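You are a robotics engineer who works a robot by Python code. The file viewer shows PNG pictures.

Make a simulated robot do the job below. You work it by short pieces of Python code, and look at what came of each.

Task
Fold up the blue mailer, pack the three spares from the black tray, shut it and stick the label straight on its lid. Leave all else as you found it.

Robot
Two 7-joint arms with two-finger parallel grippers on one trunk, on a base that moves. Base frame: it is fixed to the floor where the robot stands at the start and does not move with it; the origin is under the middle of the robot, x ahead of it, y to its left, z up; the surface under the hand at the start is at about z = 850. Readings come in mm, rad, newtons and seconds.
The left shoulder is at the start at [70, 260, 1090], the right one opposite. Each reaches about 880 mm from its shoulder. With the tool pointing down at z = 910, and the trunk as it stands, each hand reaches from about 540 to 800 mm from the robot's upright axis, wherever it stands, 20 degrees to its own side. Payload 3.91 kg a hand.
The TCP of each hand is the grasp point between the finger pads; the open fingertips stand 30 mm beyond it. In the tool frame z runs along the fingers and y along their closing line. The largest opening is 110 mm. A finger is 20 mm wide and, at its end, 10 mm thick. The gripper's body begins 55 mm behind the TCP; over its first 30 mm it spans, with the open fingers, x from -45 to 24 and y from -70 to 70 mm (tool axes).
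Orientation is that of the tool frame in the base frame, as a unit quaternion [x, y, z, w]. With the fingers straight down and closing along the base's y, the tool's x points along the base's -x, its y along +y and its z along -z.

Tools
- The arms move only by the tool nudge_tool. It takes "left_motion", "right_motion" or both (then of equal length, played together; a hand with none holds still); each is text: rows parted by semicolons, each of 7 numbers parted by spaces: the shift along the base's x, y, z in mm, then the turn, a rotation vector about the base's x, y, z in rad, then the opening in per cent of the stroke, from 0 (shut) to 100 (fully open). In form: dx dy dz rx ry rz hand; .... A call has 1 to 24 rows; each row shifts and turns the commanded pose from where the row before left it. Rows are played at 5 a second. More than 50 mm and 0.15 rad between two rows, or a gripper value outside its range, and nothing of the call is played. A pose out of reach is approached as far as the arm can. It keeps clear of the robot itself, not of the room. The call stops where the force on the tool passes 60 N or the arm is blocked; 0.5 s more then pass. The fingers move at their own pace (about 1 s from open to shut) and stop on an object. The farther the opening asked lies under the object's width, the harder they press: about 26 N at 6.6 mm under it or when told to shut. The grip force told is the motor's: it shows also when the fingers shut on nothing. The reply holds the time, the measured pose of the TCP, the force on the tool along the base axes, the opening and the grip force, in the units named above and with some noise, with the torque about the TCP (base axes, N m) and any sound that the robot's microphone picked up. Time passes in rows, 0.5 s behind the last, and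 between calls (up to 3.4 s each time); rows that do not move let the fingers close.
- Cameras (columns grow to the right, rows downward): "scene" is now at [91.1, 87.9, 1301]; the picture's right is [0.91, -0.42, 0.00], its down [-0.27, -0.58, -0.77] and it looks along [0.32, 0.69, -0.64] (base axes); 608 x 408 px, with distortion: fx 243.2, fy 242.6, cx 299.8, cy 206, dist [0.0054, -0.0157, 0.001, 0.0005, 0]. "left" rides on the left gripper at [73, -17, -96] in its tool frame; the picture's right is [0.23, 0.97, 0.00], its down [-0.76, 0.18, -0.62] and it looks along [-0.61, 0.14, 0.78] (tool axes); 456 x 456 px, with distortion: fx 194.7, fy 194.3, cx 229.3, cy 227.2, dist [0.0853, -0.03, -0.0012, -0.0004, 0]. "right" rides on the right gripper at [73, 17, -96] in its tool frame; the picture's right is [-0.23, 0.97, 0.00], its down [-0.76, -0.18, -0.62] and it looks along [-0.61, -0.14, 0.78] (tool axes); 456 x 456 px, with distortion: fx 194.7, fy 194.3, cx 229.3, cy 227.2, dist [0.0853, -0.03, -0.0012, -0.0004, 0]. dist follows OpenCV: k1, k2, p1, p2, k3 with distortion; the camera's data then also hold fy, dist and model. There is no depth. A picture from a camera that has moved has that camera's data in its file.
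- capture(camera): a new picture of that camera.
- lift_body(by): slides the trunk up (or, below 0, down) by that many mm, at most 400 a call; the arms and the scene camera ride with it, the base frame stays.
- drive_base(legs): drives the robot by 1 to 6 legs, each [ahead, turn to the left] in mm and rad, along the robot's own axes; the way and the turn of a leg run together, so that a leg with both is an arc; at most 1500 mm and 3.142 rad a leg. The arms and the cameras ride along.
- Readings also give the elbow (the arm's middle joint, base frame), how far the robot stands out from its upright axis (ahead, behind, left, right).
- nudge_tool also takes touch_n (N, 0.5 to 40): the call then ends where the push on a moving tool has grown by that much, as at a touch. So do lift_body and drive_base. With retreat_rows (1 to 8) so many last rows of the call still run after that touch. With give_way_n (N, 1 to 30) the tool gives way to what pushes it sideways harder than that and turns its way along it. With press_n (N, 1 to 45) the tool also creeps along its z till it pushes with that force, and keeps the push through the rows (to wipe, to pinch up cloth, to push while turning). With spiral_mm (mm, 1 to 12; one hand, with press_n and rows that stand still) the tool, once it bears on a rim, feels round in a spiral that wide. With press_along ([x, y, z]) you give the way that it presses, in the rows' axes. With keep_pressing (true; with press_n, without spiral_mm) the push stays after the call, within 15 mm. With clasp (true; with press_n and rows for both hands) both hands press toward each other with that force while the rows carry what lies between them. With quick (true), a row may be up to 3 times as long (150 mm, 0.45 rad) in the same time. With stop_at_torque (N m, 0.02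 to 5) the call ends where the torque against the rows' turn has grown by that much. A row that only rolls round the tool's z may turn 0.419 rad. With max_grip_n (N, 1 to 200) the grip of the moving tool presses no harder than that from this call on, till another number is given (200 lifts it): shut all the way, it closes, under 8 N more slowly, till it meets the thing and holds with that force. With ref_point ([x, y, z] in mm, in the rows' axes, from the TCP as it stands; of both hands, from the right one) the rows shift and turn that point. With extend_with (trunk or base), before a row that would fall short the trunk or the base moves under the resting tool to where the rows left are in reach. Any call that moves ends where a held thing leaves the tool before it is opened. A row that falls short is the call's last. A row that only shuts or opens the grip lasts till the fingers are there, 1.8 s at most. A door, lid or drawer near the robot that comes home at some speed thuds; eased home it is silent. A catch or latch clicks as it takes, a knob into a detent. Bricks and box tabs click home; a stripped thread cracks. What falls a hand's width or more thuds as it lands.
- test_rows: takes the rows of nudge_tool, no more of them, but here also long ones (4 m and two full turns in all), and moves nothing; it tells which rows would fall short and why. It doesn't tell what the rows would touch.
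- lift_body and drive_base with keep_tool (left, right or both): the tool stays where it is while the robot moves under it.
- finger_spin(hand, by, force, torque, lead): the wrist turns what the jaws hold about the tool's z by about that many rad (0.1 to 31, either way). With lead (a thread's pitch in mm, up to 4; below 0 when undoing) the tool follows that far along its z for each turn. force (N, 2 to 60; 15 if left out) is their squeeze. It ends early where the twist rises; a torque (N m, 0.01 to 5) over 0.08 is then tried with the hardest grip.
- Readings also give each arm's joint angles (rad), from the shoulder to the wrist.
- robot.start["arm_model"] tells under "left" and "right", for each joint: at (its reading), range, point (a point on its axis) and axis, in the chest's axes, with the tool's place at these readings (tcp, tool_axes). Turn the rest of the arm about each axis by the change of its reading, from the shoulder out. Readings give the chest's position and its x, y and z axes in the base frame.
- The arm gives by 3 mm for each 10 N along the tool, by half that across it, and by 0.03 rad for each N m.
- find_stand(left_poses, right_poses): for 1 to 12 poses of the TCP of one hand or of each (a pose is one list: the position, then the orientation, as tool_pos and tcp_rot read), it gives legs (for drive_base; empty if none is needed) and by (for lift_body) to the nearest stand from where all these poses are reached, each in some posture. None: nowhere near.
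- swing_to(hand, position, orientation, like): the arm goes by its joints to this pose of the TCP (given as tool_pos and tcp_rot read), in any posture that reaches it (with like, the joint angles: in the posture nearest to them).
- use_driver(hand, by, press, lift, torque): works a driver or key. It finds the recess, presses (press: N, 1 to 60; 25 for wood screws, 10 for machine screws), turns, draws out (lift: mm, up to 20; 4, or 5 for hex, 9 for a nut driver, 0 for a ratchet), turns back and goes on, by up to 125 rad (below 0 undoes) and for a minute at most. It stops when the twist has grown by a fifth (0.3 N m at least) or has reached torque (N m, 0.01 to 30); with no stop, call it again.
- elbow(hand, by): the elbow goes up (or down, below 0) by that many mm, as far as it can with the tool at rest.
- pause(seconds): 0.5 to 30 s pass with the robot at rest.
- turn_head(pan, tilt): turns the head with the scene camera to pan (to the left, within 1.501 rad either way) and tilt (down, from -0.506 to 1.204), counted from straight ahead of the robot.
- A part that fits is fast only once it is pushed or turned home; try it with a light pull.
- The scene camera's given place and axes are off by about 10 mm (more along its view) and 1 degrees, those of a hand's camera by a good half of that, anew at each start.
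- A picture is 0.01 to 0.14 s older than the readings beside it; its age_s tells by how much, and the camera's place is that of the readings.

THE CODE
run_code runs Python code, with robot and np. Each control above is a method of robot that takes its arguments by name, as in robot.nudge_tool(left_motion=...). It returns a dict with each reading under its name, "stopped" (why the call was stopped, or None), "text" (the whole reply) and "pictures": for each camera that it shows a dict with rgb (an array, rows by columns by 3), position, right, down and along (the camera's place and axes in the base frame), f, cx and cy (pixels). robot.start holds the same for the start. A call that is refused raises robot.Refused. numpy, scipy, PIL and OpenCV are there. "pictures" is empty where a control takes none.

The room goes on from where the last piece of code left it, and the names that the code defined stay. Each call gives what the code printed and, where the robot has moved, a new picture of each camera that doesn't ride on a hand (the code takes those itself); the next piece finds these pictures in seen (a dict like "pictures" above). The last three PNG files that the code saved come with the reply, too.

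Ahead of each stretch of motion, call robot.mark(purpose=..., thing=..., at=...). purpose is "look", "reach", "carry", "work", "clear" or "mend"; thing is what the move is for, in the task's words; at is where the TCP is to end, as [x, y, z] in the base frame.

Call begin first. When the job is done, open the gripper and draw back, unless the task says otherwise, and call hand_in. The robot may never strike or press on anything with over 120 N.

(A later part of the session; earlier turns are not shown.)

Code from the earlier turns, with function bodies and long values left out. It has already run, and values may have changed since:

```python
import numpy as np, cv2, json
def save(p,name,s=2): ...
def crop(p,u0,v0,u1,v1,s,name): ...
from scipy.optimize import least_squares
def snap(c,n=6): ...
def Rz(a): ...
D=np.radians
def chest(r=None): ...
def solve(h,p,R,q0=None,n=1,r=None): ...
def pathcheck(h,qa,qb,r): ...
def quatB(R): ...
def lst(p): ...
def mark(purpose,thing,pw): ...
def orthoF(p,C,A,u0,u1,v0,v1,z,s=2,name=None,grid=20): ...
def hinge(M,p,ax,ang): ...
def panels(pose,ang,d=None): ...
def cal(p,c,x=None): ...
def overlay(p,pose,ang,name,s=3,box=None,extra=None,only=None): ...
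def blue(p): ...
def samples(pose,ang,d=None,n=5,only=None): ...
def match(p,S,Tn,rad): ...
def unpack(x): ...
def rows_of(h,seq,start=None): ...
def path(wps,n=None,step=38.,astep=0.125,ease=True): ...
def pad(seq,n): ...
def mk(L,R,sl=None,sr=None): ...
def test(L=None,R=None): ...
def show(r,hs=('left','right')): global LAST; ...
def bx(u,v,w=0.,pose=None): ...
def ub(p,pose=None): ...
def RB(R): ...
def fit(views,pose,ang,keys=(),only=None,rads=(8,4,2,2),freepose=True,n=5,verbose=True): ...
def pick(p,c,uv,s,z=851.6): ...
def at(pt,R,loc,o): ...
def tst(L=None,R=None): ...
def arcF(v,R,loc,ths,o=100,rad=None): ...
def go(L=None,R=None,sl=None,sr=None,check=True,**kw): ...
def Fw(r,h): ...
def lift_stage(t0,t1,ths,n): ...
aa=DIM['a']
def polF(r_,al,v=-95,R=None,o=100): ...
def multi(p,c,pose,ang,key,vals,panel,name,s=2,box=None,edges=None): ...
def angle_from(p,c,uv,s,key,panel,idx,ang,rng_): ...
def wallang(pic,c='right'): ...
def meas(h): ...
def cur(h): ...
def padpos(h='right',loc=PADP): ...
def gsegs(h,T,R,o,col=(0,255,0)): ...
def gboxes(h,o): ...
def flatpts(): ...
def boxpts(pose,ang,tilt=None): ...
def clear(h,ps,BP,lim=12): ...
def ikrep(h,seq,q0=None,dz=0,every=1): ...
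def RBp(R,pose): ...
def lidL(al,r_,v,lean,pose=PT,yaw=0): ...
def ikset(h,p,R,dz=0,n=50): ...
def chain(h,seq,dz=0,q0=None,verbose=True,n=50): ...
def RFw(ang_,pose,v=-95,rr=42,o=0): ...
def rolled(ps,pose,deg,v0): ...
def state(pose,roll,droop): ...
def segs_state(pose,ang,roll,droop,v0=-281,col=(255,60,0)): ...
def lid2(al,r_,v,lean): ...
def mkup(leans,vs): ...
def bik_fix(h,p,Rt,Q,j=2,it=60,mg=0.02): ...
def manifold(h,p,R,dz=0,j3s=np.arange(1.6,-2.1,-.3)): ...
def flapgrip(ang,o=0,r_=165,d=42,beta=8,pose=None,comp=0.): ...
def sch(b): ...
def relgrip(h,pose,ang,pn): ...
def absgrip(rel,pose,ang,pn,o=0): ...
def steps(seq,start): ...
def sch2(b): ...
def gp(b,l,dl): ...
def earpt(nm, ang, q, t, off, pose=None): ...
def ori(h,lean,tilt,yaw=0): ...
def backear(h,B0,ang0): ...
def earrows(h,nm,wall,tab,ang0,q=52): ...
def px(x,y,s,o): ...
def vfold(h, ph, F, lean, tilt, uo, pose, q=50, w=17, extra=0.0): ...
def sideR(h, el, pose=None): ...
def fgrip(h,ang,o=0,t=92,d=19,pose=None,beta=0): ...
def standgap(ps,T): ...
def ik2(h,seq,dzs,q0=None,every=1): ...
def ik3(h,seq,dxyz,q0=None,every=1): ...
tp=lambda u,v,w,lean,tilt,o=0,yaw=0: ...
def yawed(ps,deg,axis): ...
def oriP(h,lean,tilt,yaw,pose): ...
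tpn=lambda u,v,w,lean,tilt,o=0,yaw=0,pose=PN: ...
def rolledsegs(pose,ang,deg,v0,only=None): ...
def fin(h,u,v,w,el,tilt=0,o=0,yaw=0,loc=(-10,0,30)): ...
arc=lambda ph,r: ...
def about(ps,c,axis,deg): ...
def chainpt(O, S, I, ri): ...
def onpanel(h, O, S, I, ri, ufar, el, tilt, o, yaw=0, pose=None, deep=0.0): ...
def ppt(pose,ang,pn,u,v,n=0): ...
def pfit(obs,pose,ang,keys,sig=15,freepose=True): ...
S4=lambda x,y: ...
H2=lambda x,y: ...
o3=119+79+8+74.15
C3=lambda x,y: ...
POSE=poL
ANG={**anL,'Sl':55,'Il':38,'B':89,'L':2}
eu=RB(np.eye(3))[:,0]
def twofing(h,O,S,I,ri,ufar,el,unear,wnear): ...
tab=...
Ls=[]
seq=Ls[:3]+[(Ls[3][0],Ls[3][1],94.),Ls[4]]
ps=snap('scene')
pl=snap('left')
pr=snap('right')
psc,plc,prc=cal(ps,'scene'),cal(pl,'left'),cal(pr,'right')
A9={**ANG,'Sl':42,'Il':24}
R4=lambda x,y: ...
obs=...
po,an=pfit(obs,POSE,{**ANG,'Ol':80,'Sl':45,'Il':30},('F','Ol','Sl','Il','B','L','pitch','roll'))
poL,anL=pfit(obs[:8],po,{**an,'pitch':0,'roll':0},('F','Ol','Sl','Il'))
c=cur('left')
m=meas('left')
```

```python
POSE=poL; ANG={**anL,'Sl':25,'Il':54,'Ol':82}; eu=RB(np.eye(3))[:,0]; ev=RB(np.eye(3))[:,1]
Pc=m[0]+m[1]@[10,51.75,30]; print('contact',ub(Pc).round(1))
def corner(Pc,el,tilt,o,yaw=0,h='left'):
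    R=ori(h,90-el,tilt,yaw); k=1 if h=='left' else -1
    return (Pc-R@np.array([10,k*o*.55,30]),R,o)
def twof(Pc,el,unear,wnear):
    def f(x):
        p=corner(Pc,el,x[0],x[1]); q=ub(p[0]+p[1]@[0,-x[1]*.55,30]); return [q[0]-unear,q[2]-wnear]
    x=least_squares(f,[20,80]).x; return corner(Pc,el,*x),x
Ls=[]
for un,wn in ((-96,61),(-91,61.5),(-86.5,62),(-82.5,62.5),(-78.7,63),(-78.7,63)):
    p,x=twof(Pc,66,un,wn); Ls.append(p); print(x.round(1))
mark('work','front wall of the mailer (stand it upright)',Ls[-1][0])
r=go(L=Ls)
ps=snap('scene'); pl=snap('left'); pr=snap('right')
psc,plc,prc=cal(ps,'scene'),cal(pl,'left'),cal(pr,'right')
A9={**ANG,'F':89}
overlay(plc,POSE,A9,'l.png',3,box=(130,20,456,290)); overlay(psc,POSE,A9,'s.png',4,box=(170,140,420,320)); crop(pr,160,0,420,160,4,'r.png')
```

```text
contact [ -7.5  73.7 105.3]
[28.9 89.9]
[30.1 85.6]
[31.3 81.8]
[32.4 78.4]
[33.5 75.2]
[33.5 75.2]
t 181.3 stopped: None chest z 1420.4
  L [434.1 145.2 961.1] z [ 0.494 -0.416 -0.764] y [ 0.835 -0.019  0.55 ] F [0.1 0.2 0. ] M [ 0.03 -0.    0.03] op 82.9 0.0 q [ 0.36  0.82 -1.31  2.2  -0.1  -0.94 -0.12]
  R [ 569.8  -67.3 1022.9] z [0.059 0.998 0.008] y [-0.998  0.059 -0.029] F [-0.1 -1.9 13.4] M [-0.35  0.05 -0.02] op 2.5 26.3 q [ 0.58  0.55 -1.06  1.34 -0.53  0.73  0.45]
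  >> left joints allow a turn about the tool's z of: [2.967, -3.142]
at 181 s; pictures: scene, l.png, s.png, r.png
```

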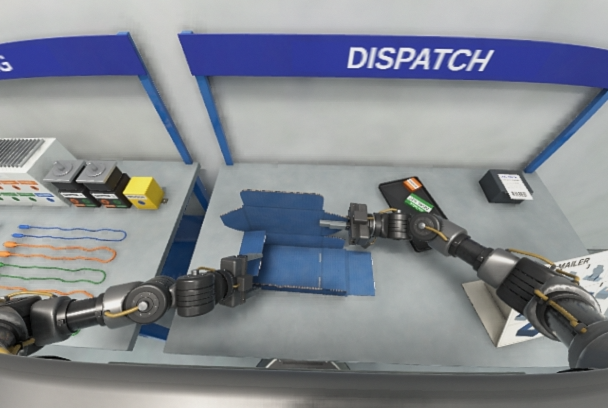

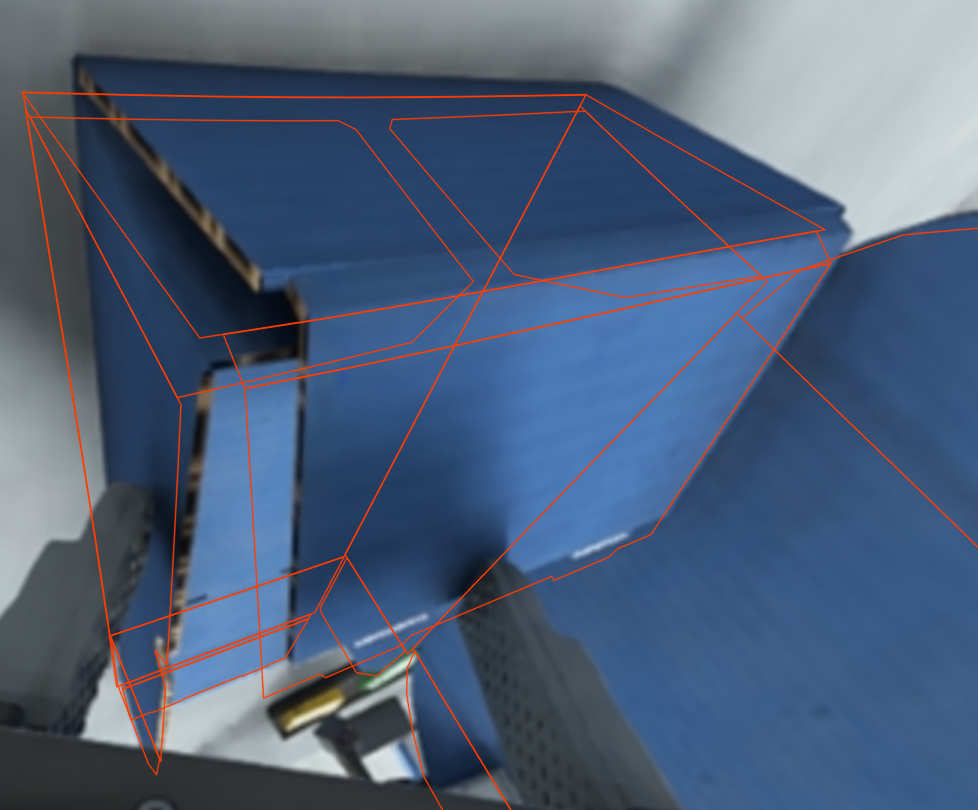

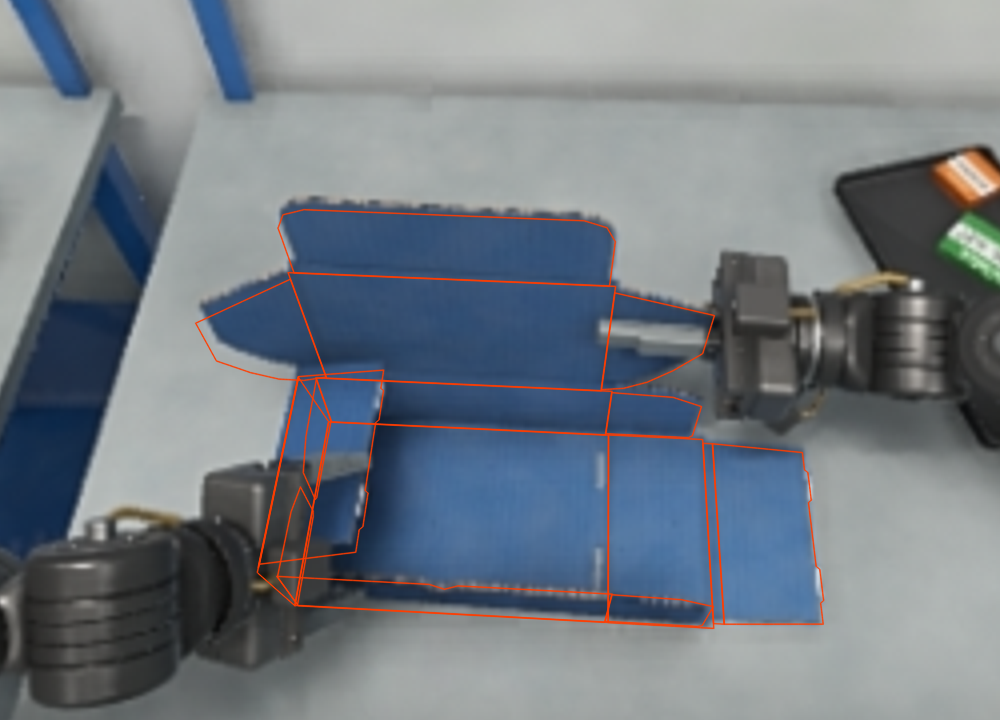

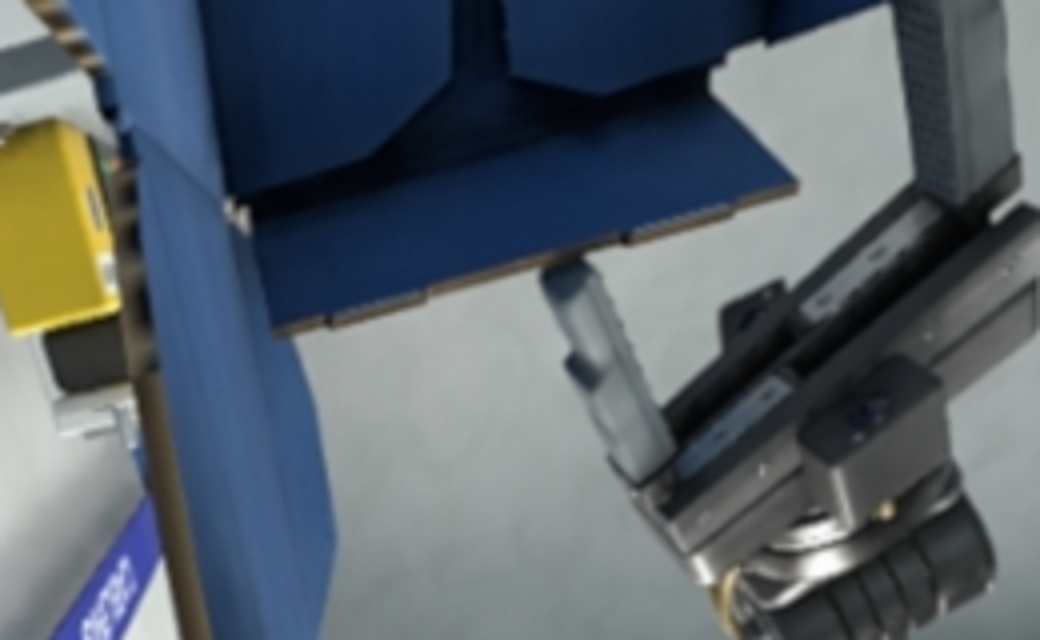

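```python
C3=lambda x,y:px(x,y,3,(130,20))
obs=[(plc,C3(76,57),'base',(-aa-1.4,120.4)),(plc,C3(605,84),'base',(aa+1.4,120.4)),(plc,C3(205,374),'F',(-aa-76,117.5)),(plc,C3(258,282),'Ol',(-77,198)),(plc,C3(291,658),'Il',(-69.5,o3)),(plc,C3(662,518),'Il',(69.5,o3)),(plc,C3(843,209),'Ol',(77,198)),(plc,C3(304,318),'Il',(-73.5,206)),
(psc,S4(802,447),'Ir',(69.5,-o3)),(psc,S4(819,623),'Ir',(-69.5,-o3)),(psc,S4(599,470),'base',(39,-112.5)),(psc,S4(598,570),'base',(-39,-112.5)),(prc,R4(276,334),'Il',(69.5,o3)),(prc,R4(797,186),'Il',(-69.5,o3)),(psc,S4(610,388),'B',(aa+76.5,-116.5)),(psc,S4(614,282),'L',(aa+76.5+150,-108)),(psc,S4(446,583),'F',(-aa-66,0))]
po,an=pfit(obs,POSE,{**ANG,'F':83},('F','Ol','Sl','Il','B','L','pitch','roll'))
poL,anL=pfit(obs[:8],po,{**an},('F','Ol','Sl','Il','pitch','roll'))
c=cur('left'); m=meas('left')
for p_ in (po,poL): print('contact',ub(m[0]+m[1]@[10,41.4,30],p_).round(1),'near pad',ub(m[0]+m[1]@[0,-41.4,30],p_).round(1))
overlay(plc,poL,anL,'l.png',3,box=(130,20,456,290)); overlay(prc,po,an,'r.png',4,box=(160,0,420,160)); save(pl,'l2.png')
M=panels(poL,anL)['Il'][0]; print(M[:3,:3].T@(m[0]+m[1]@[10,41.4,30]-M[:3,3])-[0,206,0])
```

```text
pfit [500.1  66.4 851.5] yaw -2.59 {'F': 85.6, 'Ol': 81.0, 'Sl': 14.3, 'Il': 66.6, 'B': 91.0, 'L': -0.6, 'pitch': -0.3, 'roll': -0.7} res [4.6 1.5 4.4 0.9 1.2 2.7 0.8 1.2 0.5 0.9 0.4 1.5 1.  2.2 0.5 0.3 1.3]
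pfit [499.5  66.6 851.5] yaw -2.60 {'F': 85.7, 'Ol': 81.0, 'Sl': 12.7, 'Il': 69.4, 'pitch': -0.1, 'roll': -0.7} res [5.3 1.1 4.  0.5 0.3 2.6 0.6 1.2]
contact [-17.5  73.9 106.1] near pad [-88.7  63.2  63.9]
contact [-17.   73.8 106.1] near pad [-88.1  63.   63.9]
[-16.732  62.466  -4.505]
at 181 s; pictures: l.png, r.png, l2.png
```

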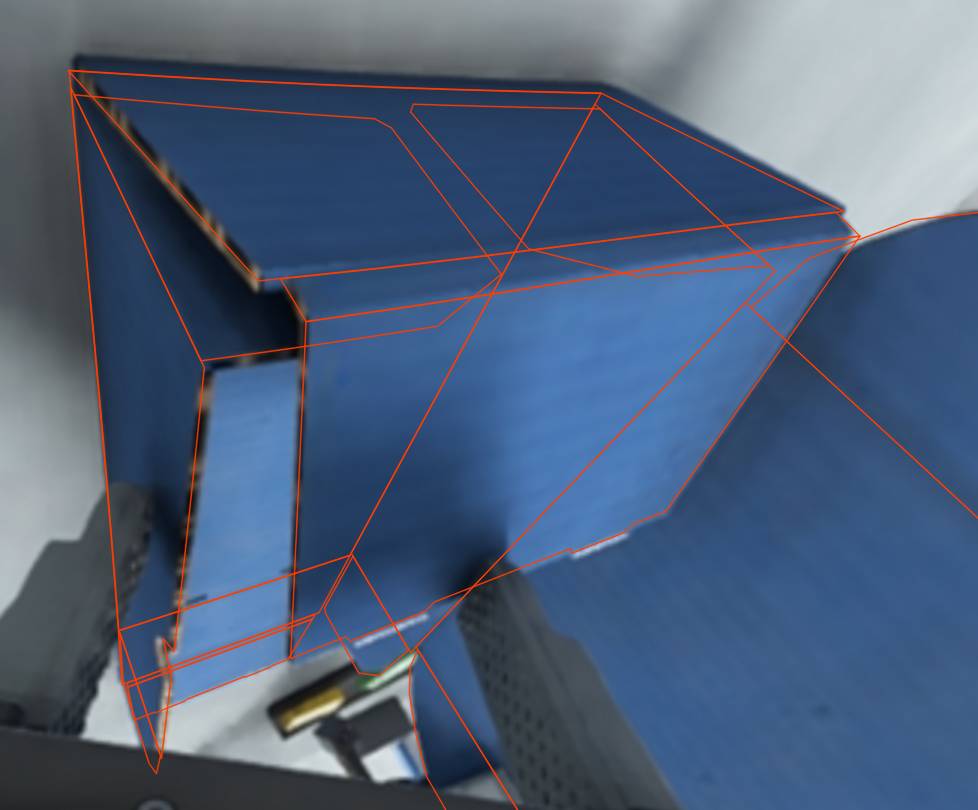

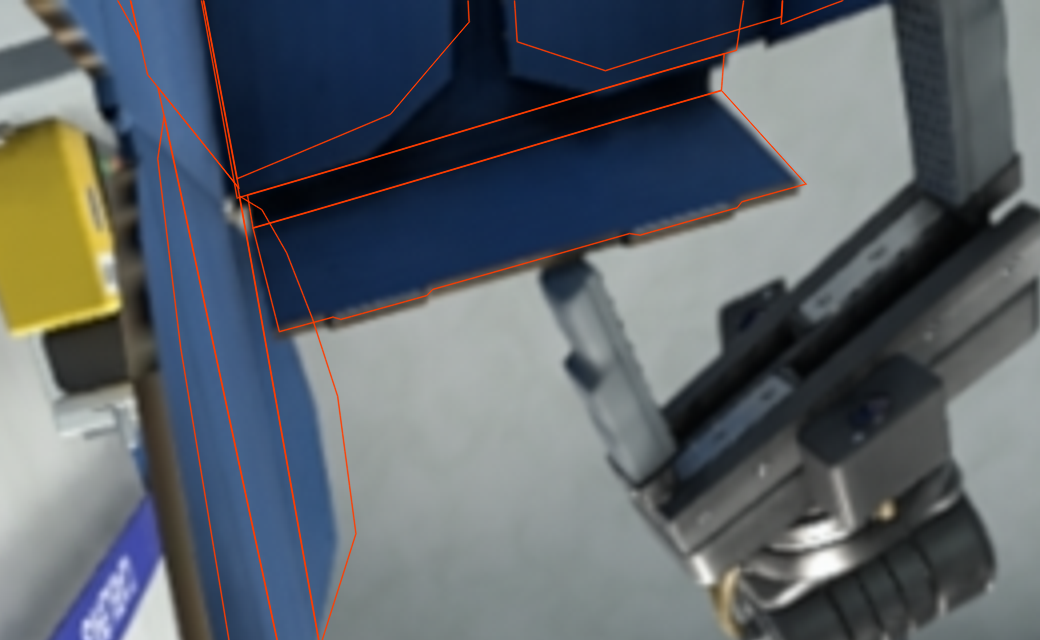

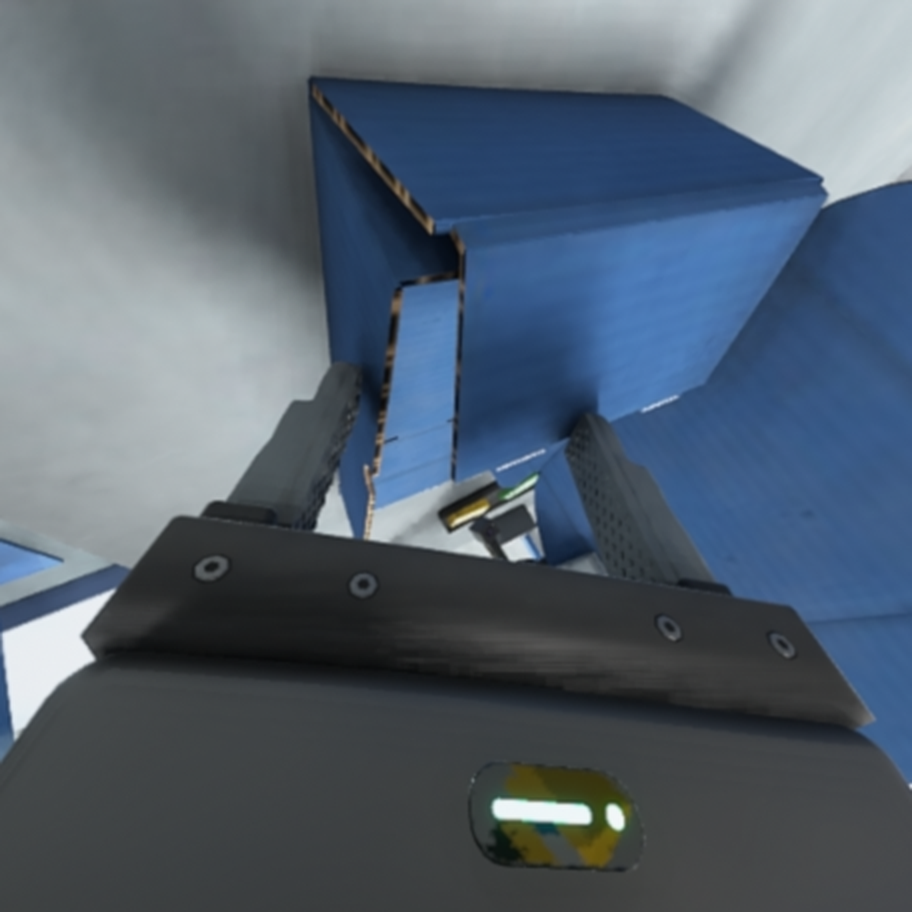

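```python
POSE=poL; ANG={**anL,'pitch':0,'roll':0,'Sl':18,'Il':64,'B':90,'L':0}; eu=RB(np.eye(3))[:,0]; ev=RB(np.eye(3))[:,1]
Pc=m[0]+m[1]@[10,41.4,30]
def cpt(O,S,I,ri,u,off=4.,h='left'):
    p,n=chainpt(O,S,I,ri); p=p+off*n; return bx(u,(1 if h=='left' else -1)*p[0],p[1])
print(ub(Pc),ub(cpt(81,18,64,62,-17)))
Ls=[]
for O,S,I,un,wn in ((82.5,21,63,-87.3,62),(84.5,27,61,-86.3,60),(86.5,34,58,-85.3,58),(88,42,54,-84.5,56),(88.5,48,52,-84,54),(89,52,50,-83.7,53)):
    p,x=twof(cpt(O,S,I,62,-17),66,un,wn); Ls.append(p); print(x.round(1),ub(cpt(O,S,I,62,-17)).round(1))
mark('work','left inner wall of the mailer (roll it over)',Ls[-1][0])
r=go(L=Ls)
ps=snap('scene'); pl=snap('left'); pr=snap('right')
psc,plc,prc=cal(ps,'scene'),cal(pl,'left'),cal(pr,'right')
A9={**ANG,'F':88,'Ol':89,'Sl':52,'Il':50}
overlay(plc,POSE,A9,'l.png',3,box=(130,20,456,290)); overlay(psc,POSE,A9,'s.png',4,box=(170,140,420,320)); crop(pr,160,0,420,160,4,'r.png')
```

```text
[-16.984  73.762 106.08 ] [-17.     71.985 107.881]
[34.  74.6] [-17.   68.1 104.5]
[31.8 71.8] [-17.   62.7  98.1]
[29.1 69. ] [-17.   57.9  91.4]
[26.2 66.6] [-17.   54.5  84.7]
[23.9 65. ] [-17.   53.4  79.3]
[22.4 64.1] [-17.   52.5  76.1]
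t 183.5 stopped: None chest z 1420.4
  L [442.  125.2 942.9] z [ 0.331 -0.421 -0.845] y [ 0.923 -0.042  0.382] F [ 0.1 -0.   0.3] M [-0.01 -0.03  0.  ] op 71.2 1.1 q [ 0.56  0.73 -1.34  2.11 -0.62 -0.86  0.43]
  R [ 569.6  -66.2 1022.2] z [0.057 0.998 0.008] y [-0.998  0.057 -0.031] F [ 0.8 -2.2 13.6] M [-0.3   0.02  0.02] op 2.5 26.4 q [ 0.58  0.55 -1.06  1.34 -0.53  0.72  0.45]
  >> left joints allow a turn about the tool's z of: [3.491, -2.618]
at 183 s; pictures: scene, l.png, s.png, r.png
```

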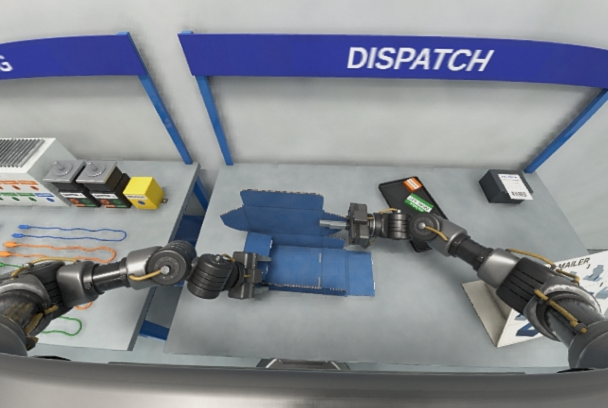

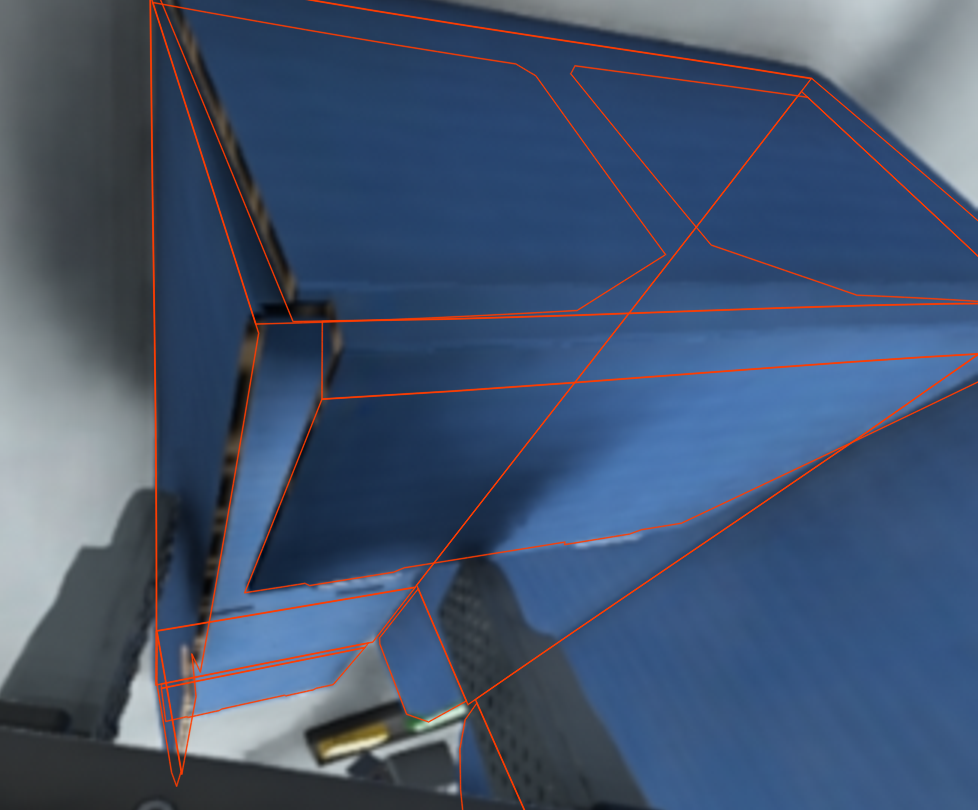

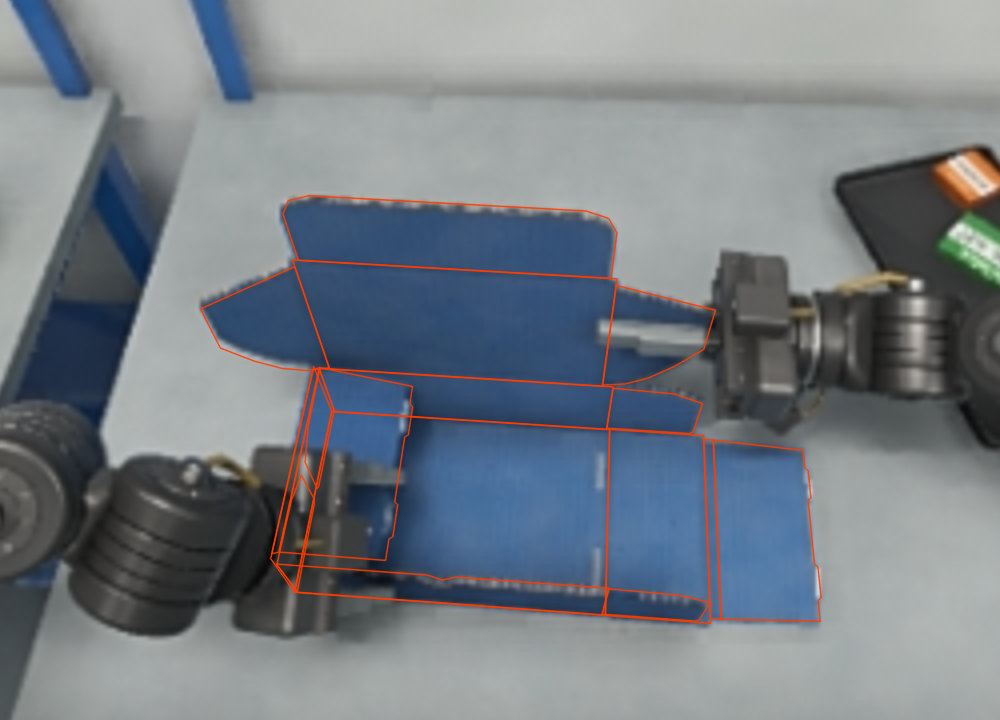

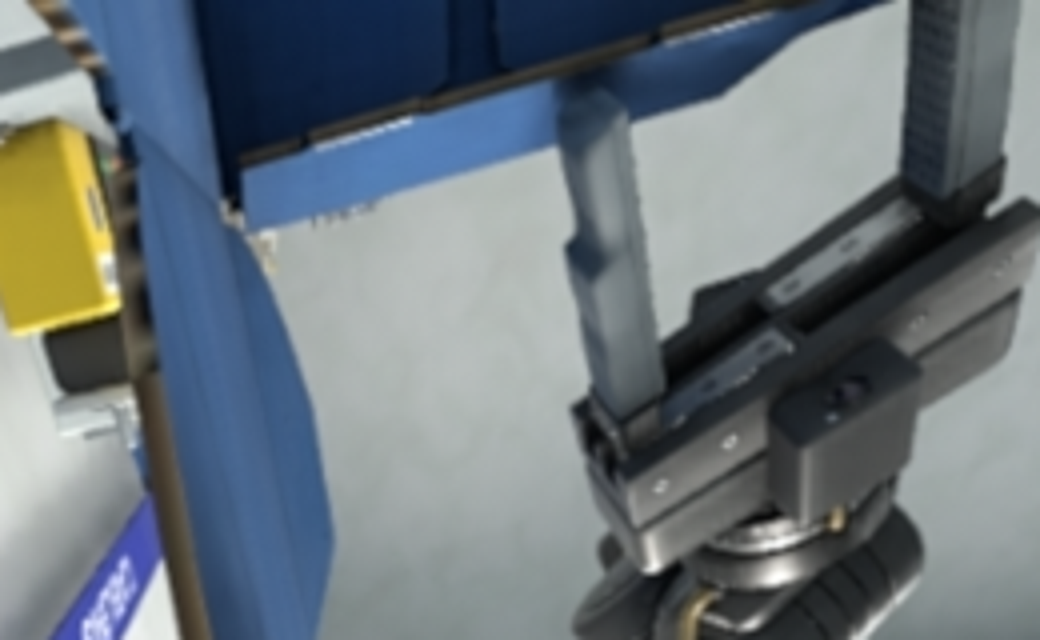

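```python
ANG={**ANG,'F':85,'Ol':87,'Sl':25,'Il':80,'eFl':89,'eBl':89}
c=cur('left'); m=meas('left'); Pc=m[0]+m[1]@[10,35.6,30]; print(ub(Pc))
def swiv(Pc,lean,tilt,yaw,o,oa=None,h='left'):
    s=1 if h=='left' else -1; oa=o if oa is None else oa
    R=Rz(D(-s*yaw))@ori(h,lean,tilt); T=Pc-R@np.array([10,s*oa*.55,30])
    dz=min(0,(R@np.array([-20.,0,0]))[2])
    return (T-np.r_[0,0,dz],R,o)
tab=[(24,22,0,80,70),(23,21,3,98,86),(22,20,9,100,98),(20,19,16.5,100,100),(18,18,24,100,100),(15.5,17,31.5,100,100),(13,16,39,100,100),(10.5,15,46.5,100,100),(8,14.5,54,100,100),(5.5,14,61.5,100,100),(3,14,69,100,100),(1,14,76.5,92,100),(-1,14,83,82,94),(-2.5,14,88,73,84),(-3,14,90,66,75),(-3,14,90,66,68),(-3,14,90,66,66)]
Ls=[swiv(Pc,*t) for t in tab]; BP=boxpts(POSE,ANG)
for p in Ls: print(ub(p[0]+p[1]@[0,-p[2]*.55,30]).round(0),clear('left',p,BP,20))
print(steps(Ls,c),tst(L=Ls)); ik3('left',Ls,[0,0,0],every=4)
```

```text
[-15.213  52.854  75.922]
[-93.  44.  49.] table 43(tip-) tip+/Il:5 tip-/F:9 fing-/F:17
[-111.   49.   43.] table 38(tip-) tip+/Il:5
[-119.   60.   42.] table 37(tip-) tip+/Il:3
[-119.   74.   43.] table 38(tip-) tip+/Il:3
[-116.   87.   45.] table 40(tip-) tip+/Il:3
[-111.  100.   46.] table 42(tip-) tip+/Il:3
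[-104.  112.   48.] table 44(tip-) tip+/Il:3 tip-/F:15 tip-/eFl:15 tip-/Ol:19 fing-/F:19 fing-/eFl:19
[-96. 124.  49.] table 46(tip-) tip+/Il:3 tip-/Ol:13 tip-/F:14 tip-/eFl:14 fing-/Ol:19 fing-/F:20
[-86. 133.  50.] table 47(tip-) tip+/Il:3 tip-/Ol:13 tip-/F:15 tip-/eFl:15 fing-/Ol:20
[-75. 142.  50.] table 48(tip-) tip+/Il:3 tip-/Ol:16 tip-/F:20 tip-/eFl:20
[-63. 149.  50.] table 48(tip-) tip+/Il:3 cam/dl:7
[-49. 150.  51.] table 49(tip-) cam/dl:-1 tip+/Il:1
[-37. 145.  53.] table 52(tip-) cam/dl:-4 tip+/Il:0
[-28. 136.  55.] table 54(tip-) cam/dl:-5 tip+/Il:0 tip-/Ol:12 tip-/Sl:16 tip-/eFl:17 brk/dl:19 fing-/Ol:19
[-25. 128.  58.] table 56(tip-) cam/dl:-5 tip+/Il:1 tip-/Ol:5 tip-/Sl:8 tip-/eFl:9 fing-/Ol:12 fing-/Sl:12
[-25. 124.  59.] table 57(tip-) cam/dl:-4 tip-/Ol:1 tip+/Il:3 tip-/Sl:4 tip-/eFl:5 fing-/Sl:9 tip-/Il:9
[-25. 123.  59.] table 57(tip-) cam/dl:-4 tip-/Ol:-0 tip+/Il:3 tip-/Sl:3 tip-/eFl:4 tip-/Il:8 fing-/Sl:8
(np.float64(8.423077398990326), 0.1276722843420031) every row is in reach
   0 [439. 125. 942.] q [ 0.56  0.73 -1.34  2.11 -0.63 -0.86  0.44] err 0.0 0.000 elbow [ 315.  491. 1169.] wrist [ 378.  205. 1103.] 
   4 [431. 148. 941.] q [ 0.72  0.74 -1.4   2.07 -0.91 -0.63  0.36] err 0.0 0.000 elbow [ 351.  493. 1199.] wrist [ 407.  225. 1112.] 
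   8 [448. 168. 944.] q [ 0.89  0.68 -1.47  1.99 -1.14 -0.52  0.07] err 0.0 0.000 elbow [ 394.  474. 1225.] wrist [ 444.  222. 1126.] 
   12 [472. 176. 944.] q [ 0.95  0.66 -1.52  1.93 -1.14 -0.5  -0.42] err 0.0 0.000 elbow [ 409.  468. 1238.] wrist [ 465.  222. 1129.] 
   16 [477. 163. 948.] q [ 0.97  0.62 -1.53  1.92 -1.15 -0.5  -0.5 ] err 0.0 0.000 elbow [ 418.  457. 1239.] wrist [ 469.  209. 1132.]
at 183 s; pictures: scene
```

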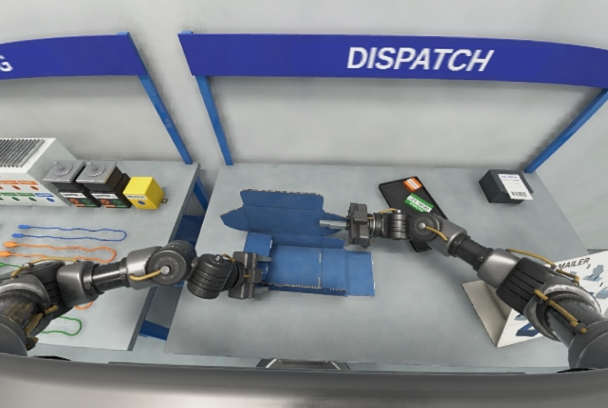

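```python
tab=[(24,22,0,80,70),(22.5,21,3,98,86),(20,20,9,100,98),(17,19,16.5,100,100),(13.5,18,24,100,100),(10,16.5,31.5,100,100),(6.5,15,39,100,100),(3,14,46.5,100,100),(-0.5,13,54,100,100),(-4,12,61.5,100,100),(-7,11.5,69,100,100),(-9.5,11,76.5,92,100),(-11,11,83,82,94),(-12,11,88,73,84),(-12,11,90,66,75),(-12,11,90,66,68),(-12,11,90,66,66)]
Ls=[swiv(Pc,*t) for t in tab]
for p in Ls[5:]: print(ub(p[0]+p[1]@[0,-p[2]*.55,30]).round(0),clear('left',p,BP,20))
print(steps(Ls,c),tst(L=Ls)); q=ik3('left',Ls,[0,0,0],every=4)
ik3('left',[swiv(bx(-15,100,20),-12,0,90,10)],[0,0,0],q0=q)
```

```text
[-111.  100.   46.] table 43(tip-) tip+/Il:3
[-104.  112.   49.] table 46(tip-) tip+/Il:3 tip-/F:16 tip-/eFl:16 fing-/F:19 tip-/Ol:19 fing-/eFl:20
[-96. 123.  50.] table 48(tip-) tip+/Il:3 tip-/Ol:13 tip-/eFl:14 tip-/F:14 fing-/Ol:19 fing-/F:20
[-86. 134.  51.] table 50(tip-) tip+/Il:3 tip-/Ol:14 tip-/F:15 tip-/eFl:15 fing-/Ol:19
[-75. 143.  54.] table 52(tip-) tip+/Il:4 tip-/Ol:16 tip-/eFl:20 tip-/F:20
[-63. 150.  55.] table 53(tip-) tip+/Il:4
[-49. 151.  57.] table 55(tip-) tip+/Il:2
[-36. 146.  59.] table 57(tip-) tip+/Il:1
[-28. 137.  61.] table 59(tip-) tip+/Il:1 tip-/Ol:12 tip-/Sl:15 tip-/eFl:17 fing-/Ol:19 fing-/Sl:19 tip-/Il:19
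[-25. 129.  63.] table 61(tip-) tip+/Il:1 tip-/Ol:5 tip-/Sl:7 tip-/eFl:10 tip-/Il:11 fing-/Sl:12 fing-/Il:12
[-25. 125.  64.] table 61(tip-) tip-/Ol:1 tip+/Il:3 tip-/Sl:3 tip-/eFl:6 tip-/Il:7 fing-/Il:9 fing-/Sl:9
[-25. 124.  64.] table 62(tip-) tip-/Ol:-0 tip-/Sl:2 tip+/Il:3 tip-/eFl:5 tip-/Il:6 fing-/Il:8 fing-/Sl:8
(np.float64(8.365737300786485), 0.13305587245502512) every row is in reach
   0 [439. 125. 942.] q [ 0.56  0.73 -1.34  2.11 -0.63 -0.86  0.44] err 0.0 0.000 elbow [ 315.  491. 1169.] wrist [ 378.  205. 1103.] 
   4 [430. 145. 940.] q [ 0.74  0.7  -1.42  2.09 -0.99 -0.74  0.46] err 0.0 0.000 elbow [ 361.  481. 1195.] wrist [ 399.  211. 1116.] 
   8 [445. 165. 944.] q [ 0.9   0.61 -1.52  2.05 -1.24 -0.72  0.25] err 0.0 0.000 elbow [ 406.  453. 1218.] wrist [ 420.  199. 1130.] 
   12 [467. 175. 948.] q [ 0.93  0.64 -1.55  2.05 -1.17 -0.77 -0.3 ] err 0.0 0.000 elbow [ 407.  462. 1229.] wrist [ 428.  207. 1131.] 
   16 [473. 162. 951.] q [ 0.94  0.62 -1.55  2.03 -1.16 -0.74 -0.42] err 0.0 0.000 elbow [ 413.  455. 1230.] wrist [ 435.  199. 1134.] 
   0 [473. 173. 903.] q [ 0.92  0.5  -1.64  1.86 -1.25 -0.85 -0.37] err 0.0 0.000 elbow [ 424.  415. 1210.] wrist [ 434.  175. 1089.]
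at 183 s; pictures: scene
```

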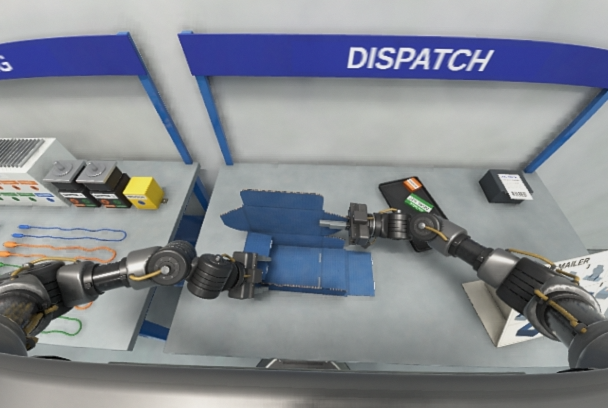

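```python
mark('work','left inner wall of the mailer (roll it over)',Ls[-1][0])
r=go(L=Ls)
ps=snap('scene'); pl=snap('left'); pr=snap('right')
psc,plc,prc=cal(ps,'scene'),cal(pl,'left'),cal(pr,'right')
overlay(plc,POSE,ANG,'l.png',2); overlay(psc,POSE,ANG,'s.png',4,box=(170,140,420,320)); crop(pr,160,0,420,160,4,'r.png')
```

```text
t 187.1 stopped: None chest z 1421.0
  L [472.9 162.5 950.8] z [ 0.194 -0.188 -0.963] y [-0.046 -0.982  0.182] F [-2.   5.2  0.2] M [0.17 0.08 0.06] op 73.3 2.6 q [ 1.    0.61 -1.63  2.02 -1.12 -0.73 -0.4 ]
  R [ 569.9  -66.5 1022.1] z [0.059 0.998 0.01 ] y [-0.998  0.059 -0.028] F [ 0.9 -3.7 12.1] M [-0.16  0.03 -0.03] op 2.5 26.2 q [ 0.58  0.54 -1.06  1.33 -0.53  0.73  0.45]
  >> left joints allow a turn about the tool's z of: [2.618, -3.491]
at 187 s; pictures: scene, l.png, s.png, r.png
```

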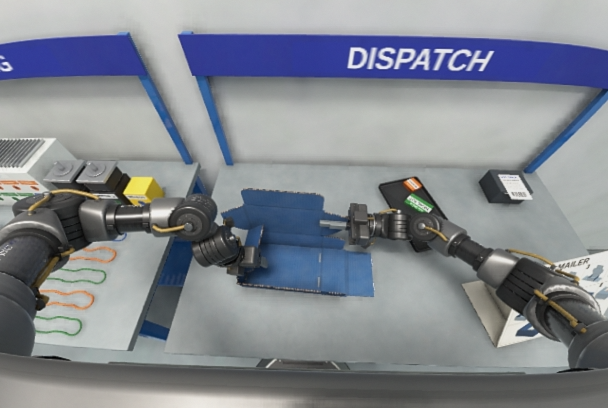

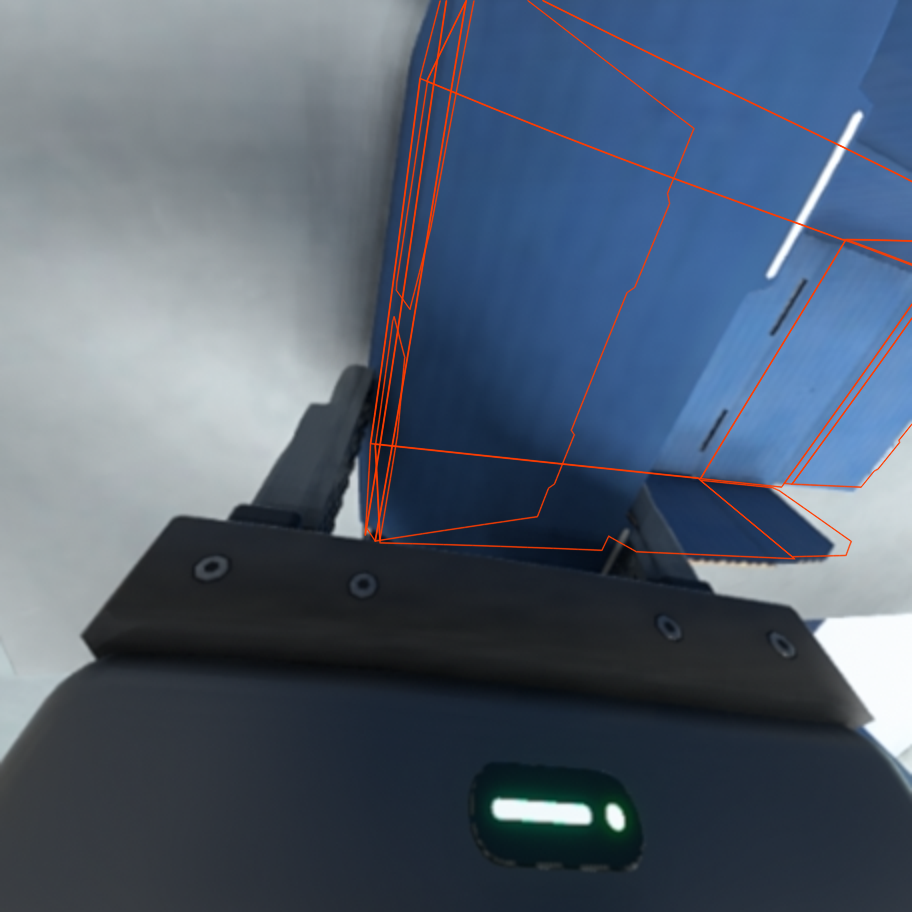

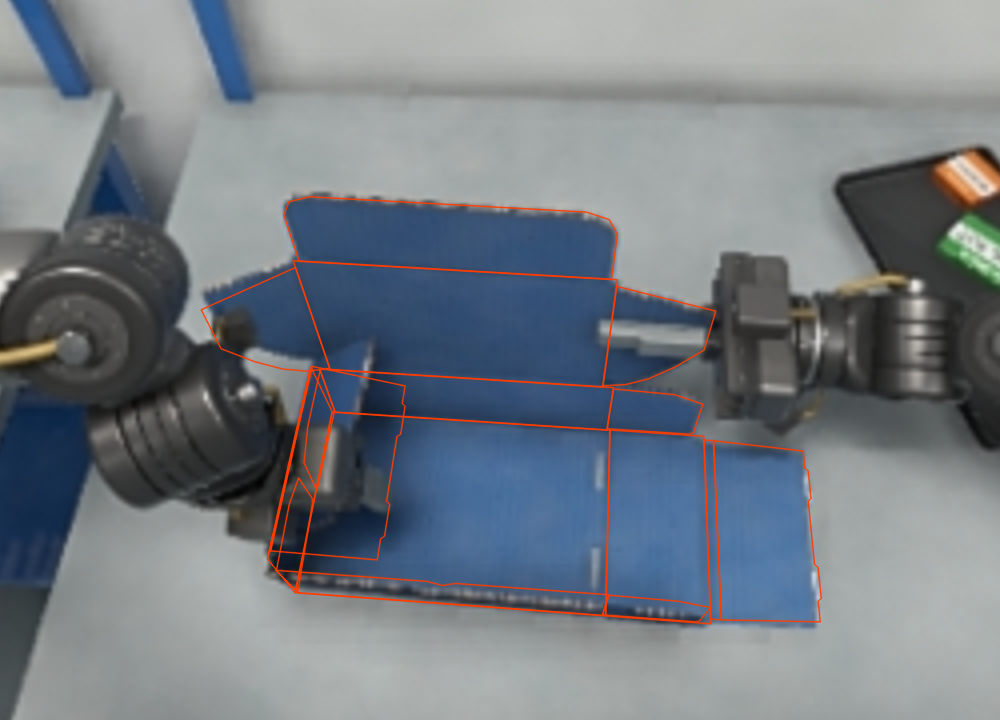

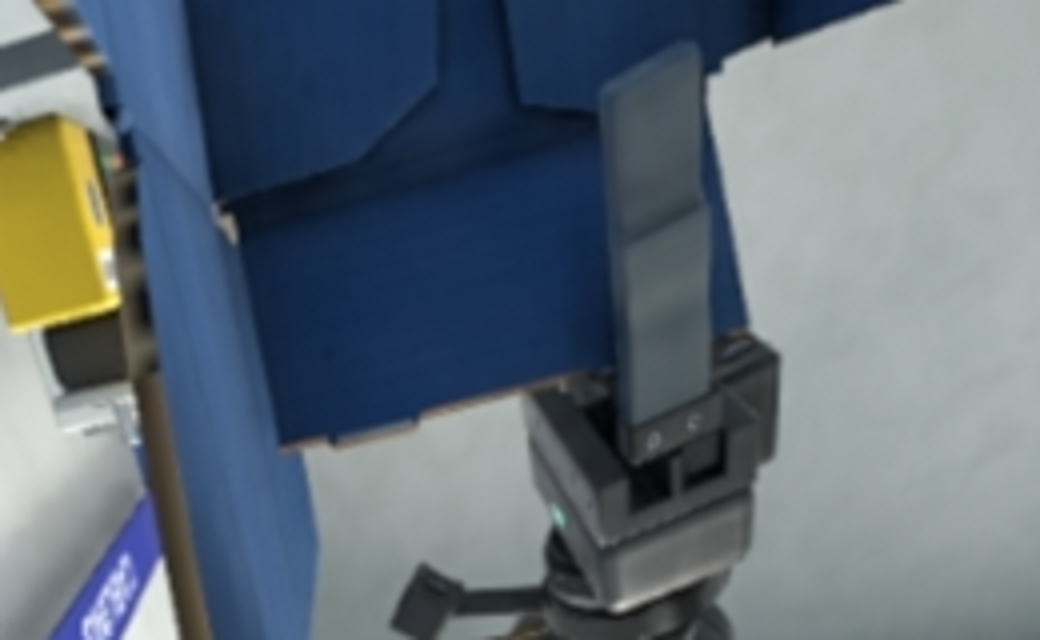

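```python
obs=[(plc,H2(859,114),'Il',(52,o3+2.5)),(plc,H2(771,276),'Il',(28,o3+2.5)),(plc,H2(789,307),'base',(39,-112.5)),(plc,H2(714,430),'base',(-39,-112.5)),
(psc,S4(801,451),'Ir',(69.5,-o3)),(psc,S4(815,626),'Ir',(-69.5,-o3)),(psc,S4(597,470),'base',(39,-112.5)),(psc,S4(595,568),'base',(-39,-112.5)),(prc,R4(279,450),'Il',(69.5,o3)),(prc,R4(748,330),'Il',(-69.5,o3)),(psc,S4(610,388),'B',(aa+76.5,-116.5)),(psc,S4(614,282),'L',(aa+76.5+150,-108)),(psc,S4(373,341),'Il',(69.5,o3)),(prc,R4(706,76),'Ol',(-73.5,198)),(prc,R4(234,215),'Ol',(73.5,198)),(prc,R4(770,40),'F',(-aa-76,116.5)),(psc,S4(268,574),'F',(-aa-76,116.5))]
po,an=pfit(obs,POSE,{**ANG,'F':80,'Ol':90,'Sl':10,'Il':30},('F','Ol','Sl','Il','B','L','pitch','roll'))
m=meas('left'); print('inner pad',ub(m[0]+m[1]@[0,36.6,30],po).round(1),'outer pad',ub(m[0]+m[1]@[0,-36.6,30],po).round(1))
print(clear('left',m,boxpts(po,an),20)); print(chainpt(an['Ol'],an['Sl'],an['Il'],76.6))
overlay(plc,po,an,'l.png',2); overlay(prc,po,an,'r.png',4,box=(160,0,420,160))
```

```text
pfit [502.3  70.8 851.5] yaw -3.89 {'F': 81.8, 'Ol': 86.3, 'Sl': 19.2, 'Il': 36.4, 'B': 90.7, 'L': 0.0, 'pitch': 0.1, 'roll': 0.2} res [1.9 0.8 1.  0.7 1.  0.7 0.2 1.3 3.8 5.2 0.  0.1 0.4 0.6 0.6 0.6 1.7]
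inner pad [-28.5  48.3  77.1] outer pad [-30.1 120.3  63.7]
table 61(tip-) tip-/Ol:-4 tip-/Sl:-3 fing+/Il:0 tip-/Il:1 tip-/eFl:1 fing-/Il:2 fing-/Sl:2
(array([ 61.849, 133.93 ]), array([0.619, 0.786]))
at 187 s; pictures: l.png, r.png
```

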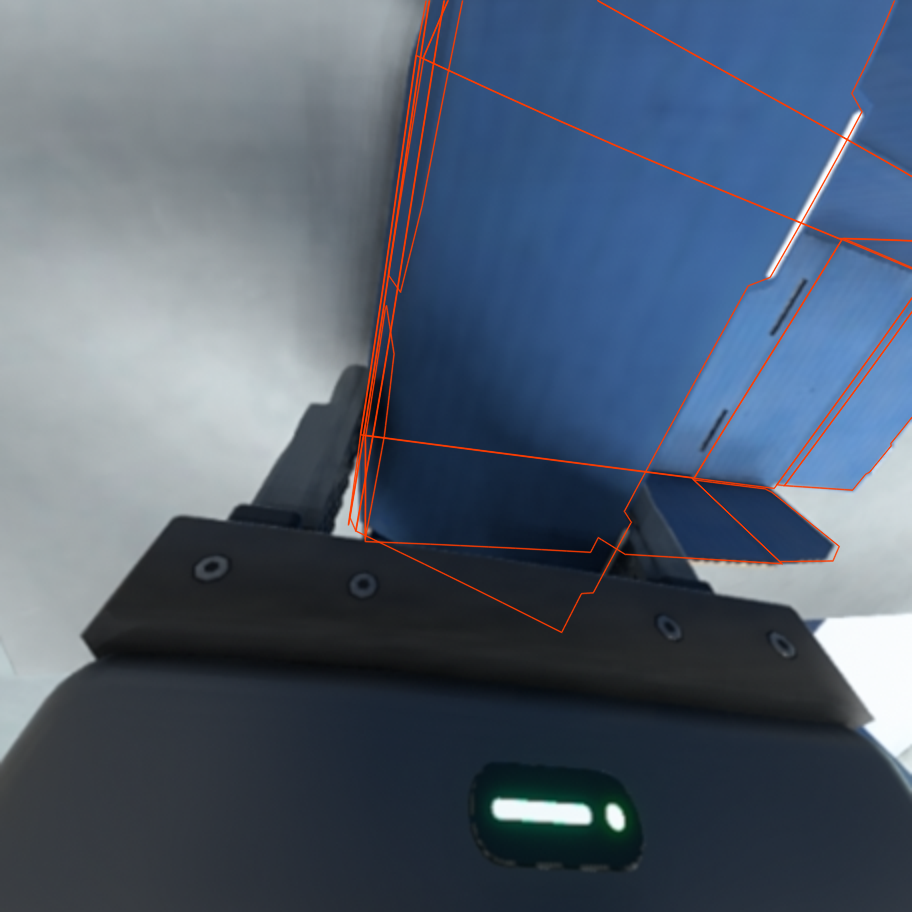

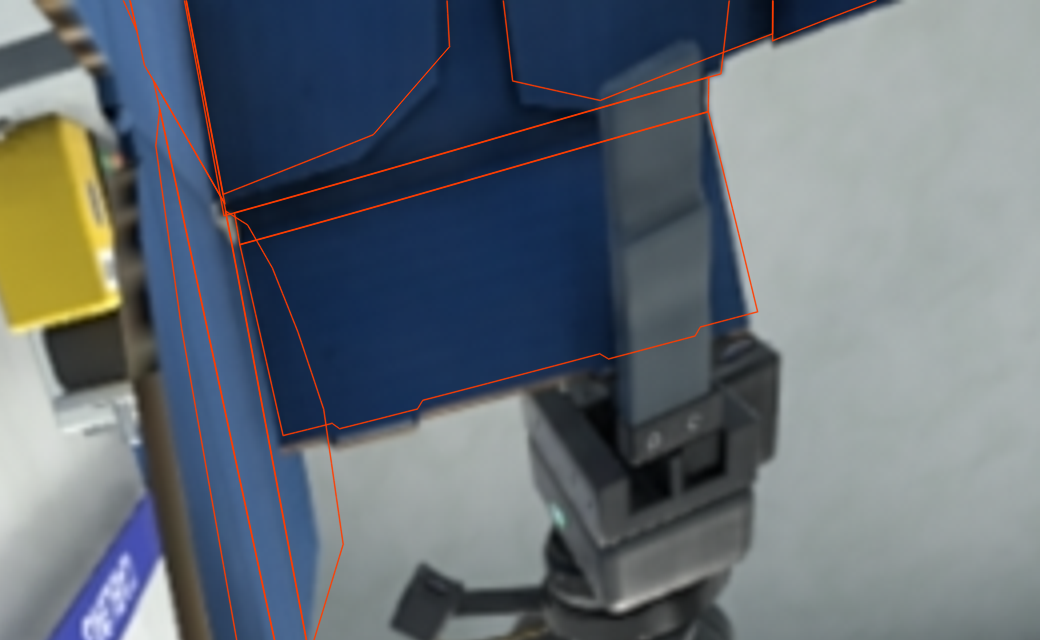

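```python
POSE=po; ANG={**an,'pitch':0,'roll':0}; eu=RB(np.eye(3))[:,0]; ev=RB(np.eye(3))[:,1]
def outer(h,u,v,w,tilt,o,lean=-12,oa=None):
    # pose from the outer pad's tip edge; closing line in the v-w plane, camera away from the robot
    s=1 if h=='left' else -1; oa=o if oa is None else oa
    R=Rz(D(-s*90))@ori(h,lean,tilt)
    return (bx(u,s*v,w)-R@np.array([0,-s*oa*.55,30]),R,o)
c=cur('left'); print(ub(c[0]+c[1]@[0,-36.6,30]).round(1))
tab=[(120.6,64,12,82,72),(121,65,15,98,88),(121.3,66,21,100,99),(121.5,67,28,100,100),(121.5,68,35,100,100),(121.5,69,42,100,100),(121.5,69,48,100,100),(121.5,69,51,100,100)]
Ls=[outer('left',-29,v,w,t,o,-12+t*.08,oa) for v,w,t,o,oa in tab]
BP=boxpts(POSE,{**ANG,'Sl':10,'Il':30})
for p in Ls: print(ub(p[0]+p[1]@[0,p[2]*.55,30]).round(0),clear('left',p,BP,15))
print(steps(Ls,c),tst(L=Ls)); q=ik3('left',Ls+[outer('left',-29,121.5,69,75,100,-6)],[0,0,0],every=4)
```

```text
[-29.5 119.3  63.4]
[-29.  38.  82.] table 60(tip-) tip-/Ol:2 tip-/Sl:4 body/Il:5 tip-/Il:6 tip-/eFl:7 fing-/Il:7 fing-/Sl:7
[-29.  22.  91.] table 61(tip-) tip-/Ol:2 tip-/Sl:4 tip-/eFl:7 tip-/Il:7 body/Il:9 fing-/Il:9 fing-/Sl:9
[-29.  19. 105.] table 62(tip-) tip-/Ol:-3 tip-/Sl:1 tip-/eFl:3 tip-/Il:5 fing-/Il:8 fing-/Sl:8 fing-/Ol:13
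[-29.  24. 119.] table 62(tip-) tip-/Ol:-2 tip-/Sl:2 tip-/eFl:2 tip-/Il:6 fing-/Il:10 fing-/Sl:10 cam/dl:12
[-29.  31. 131.] table 62(tip-) tip-/Ol:-2 tip-/eFl:2 tip-/Sl:2 tip-/Il:8 cam/dl:9 fing-/Il:13 fing-/Sl:13
[-29.  40. 143.] table 63(tip-) tip-/Ol:-2 tip-/eFl:3 tip-/Sl:3 cam/dl:8 tip-/Il:9
[-29.  48. 151.] table 62(tip-) tip-/Ol:-2 tip-/eFl:3 tip-/Sl:4 tip-/Il:10 cam/dl:12
[-29.  52. 154.] table 62(tip-) tip-/Ol:-2 tip-/eFl:3 tip-/Sl:4 tip-/Il:11
(np.float64(8.231085384496478), 0.12256289299652215) every row is in reach
   0 [474. 161. 953.] q [ 1.    0.63 -1.62  2.02 -1.08 -0.69 -0.46] err 0.0 0.000 elbow [ 419.  458. 1244.] wrist [ 440.  202. 1135.] 
   4 [475. 166. 975.] q [ 0.86  0.87 -1.48  2.01 -0.69 -0.3  -0.84] err 0.0 0.000 elbow [ 351.  529. 1248.] wrist [ 452.  276. 1129.] 
   8 [479. 209. 981.] q [ 0.62  0.95 -1.39  1.6  -0.33  0.69 -1.08] err 0.0 0.000 elbow [ 295.  551. 1226.] wrist [ 472.  392. 1030.]
at 187 s; pictures: scene
```

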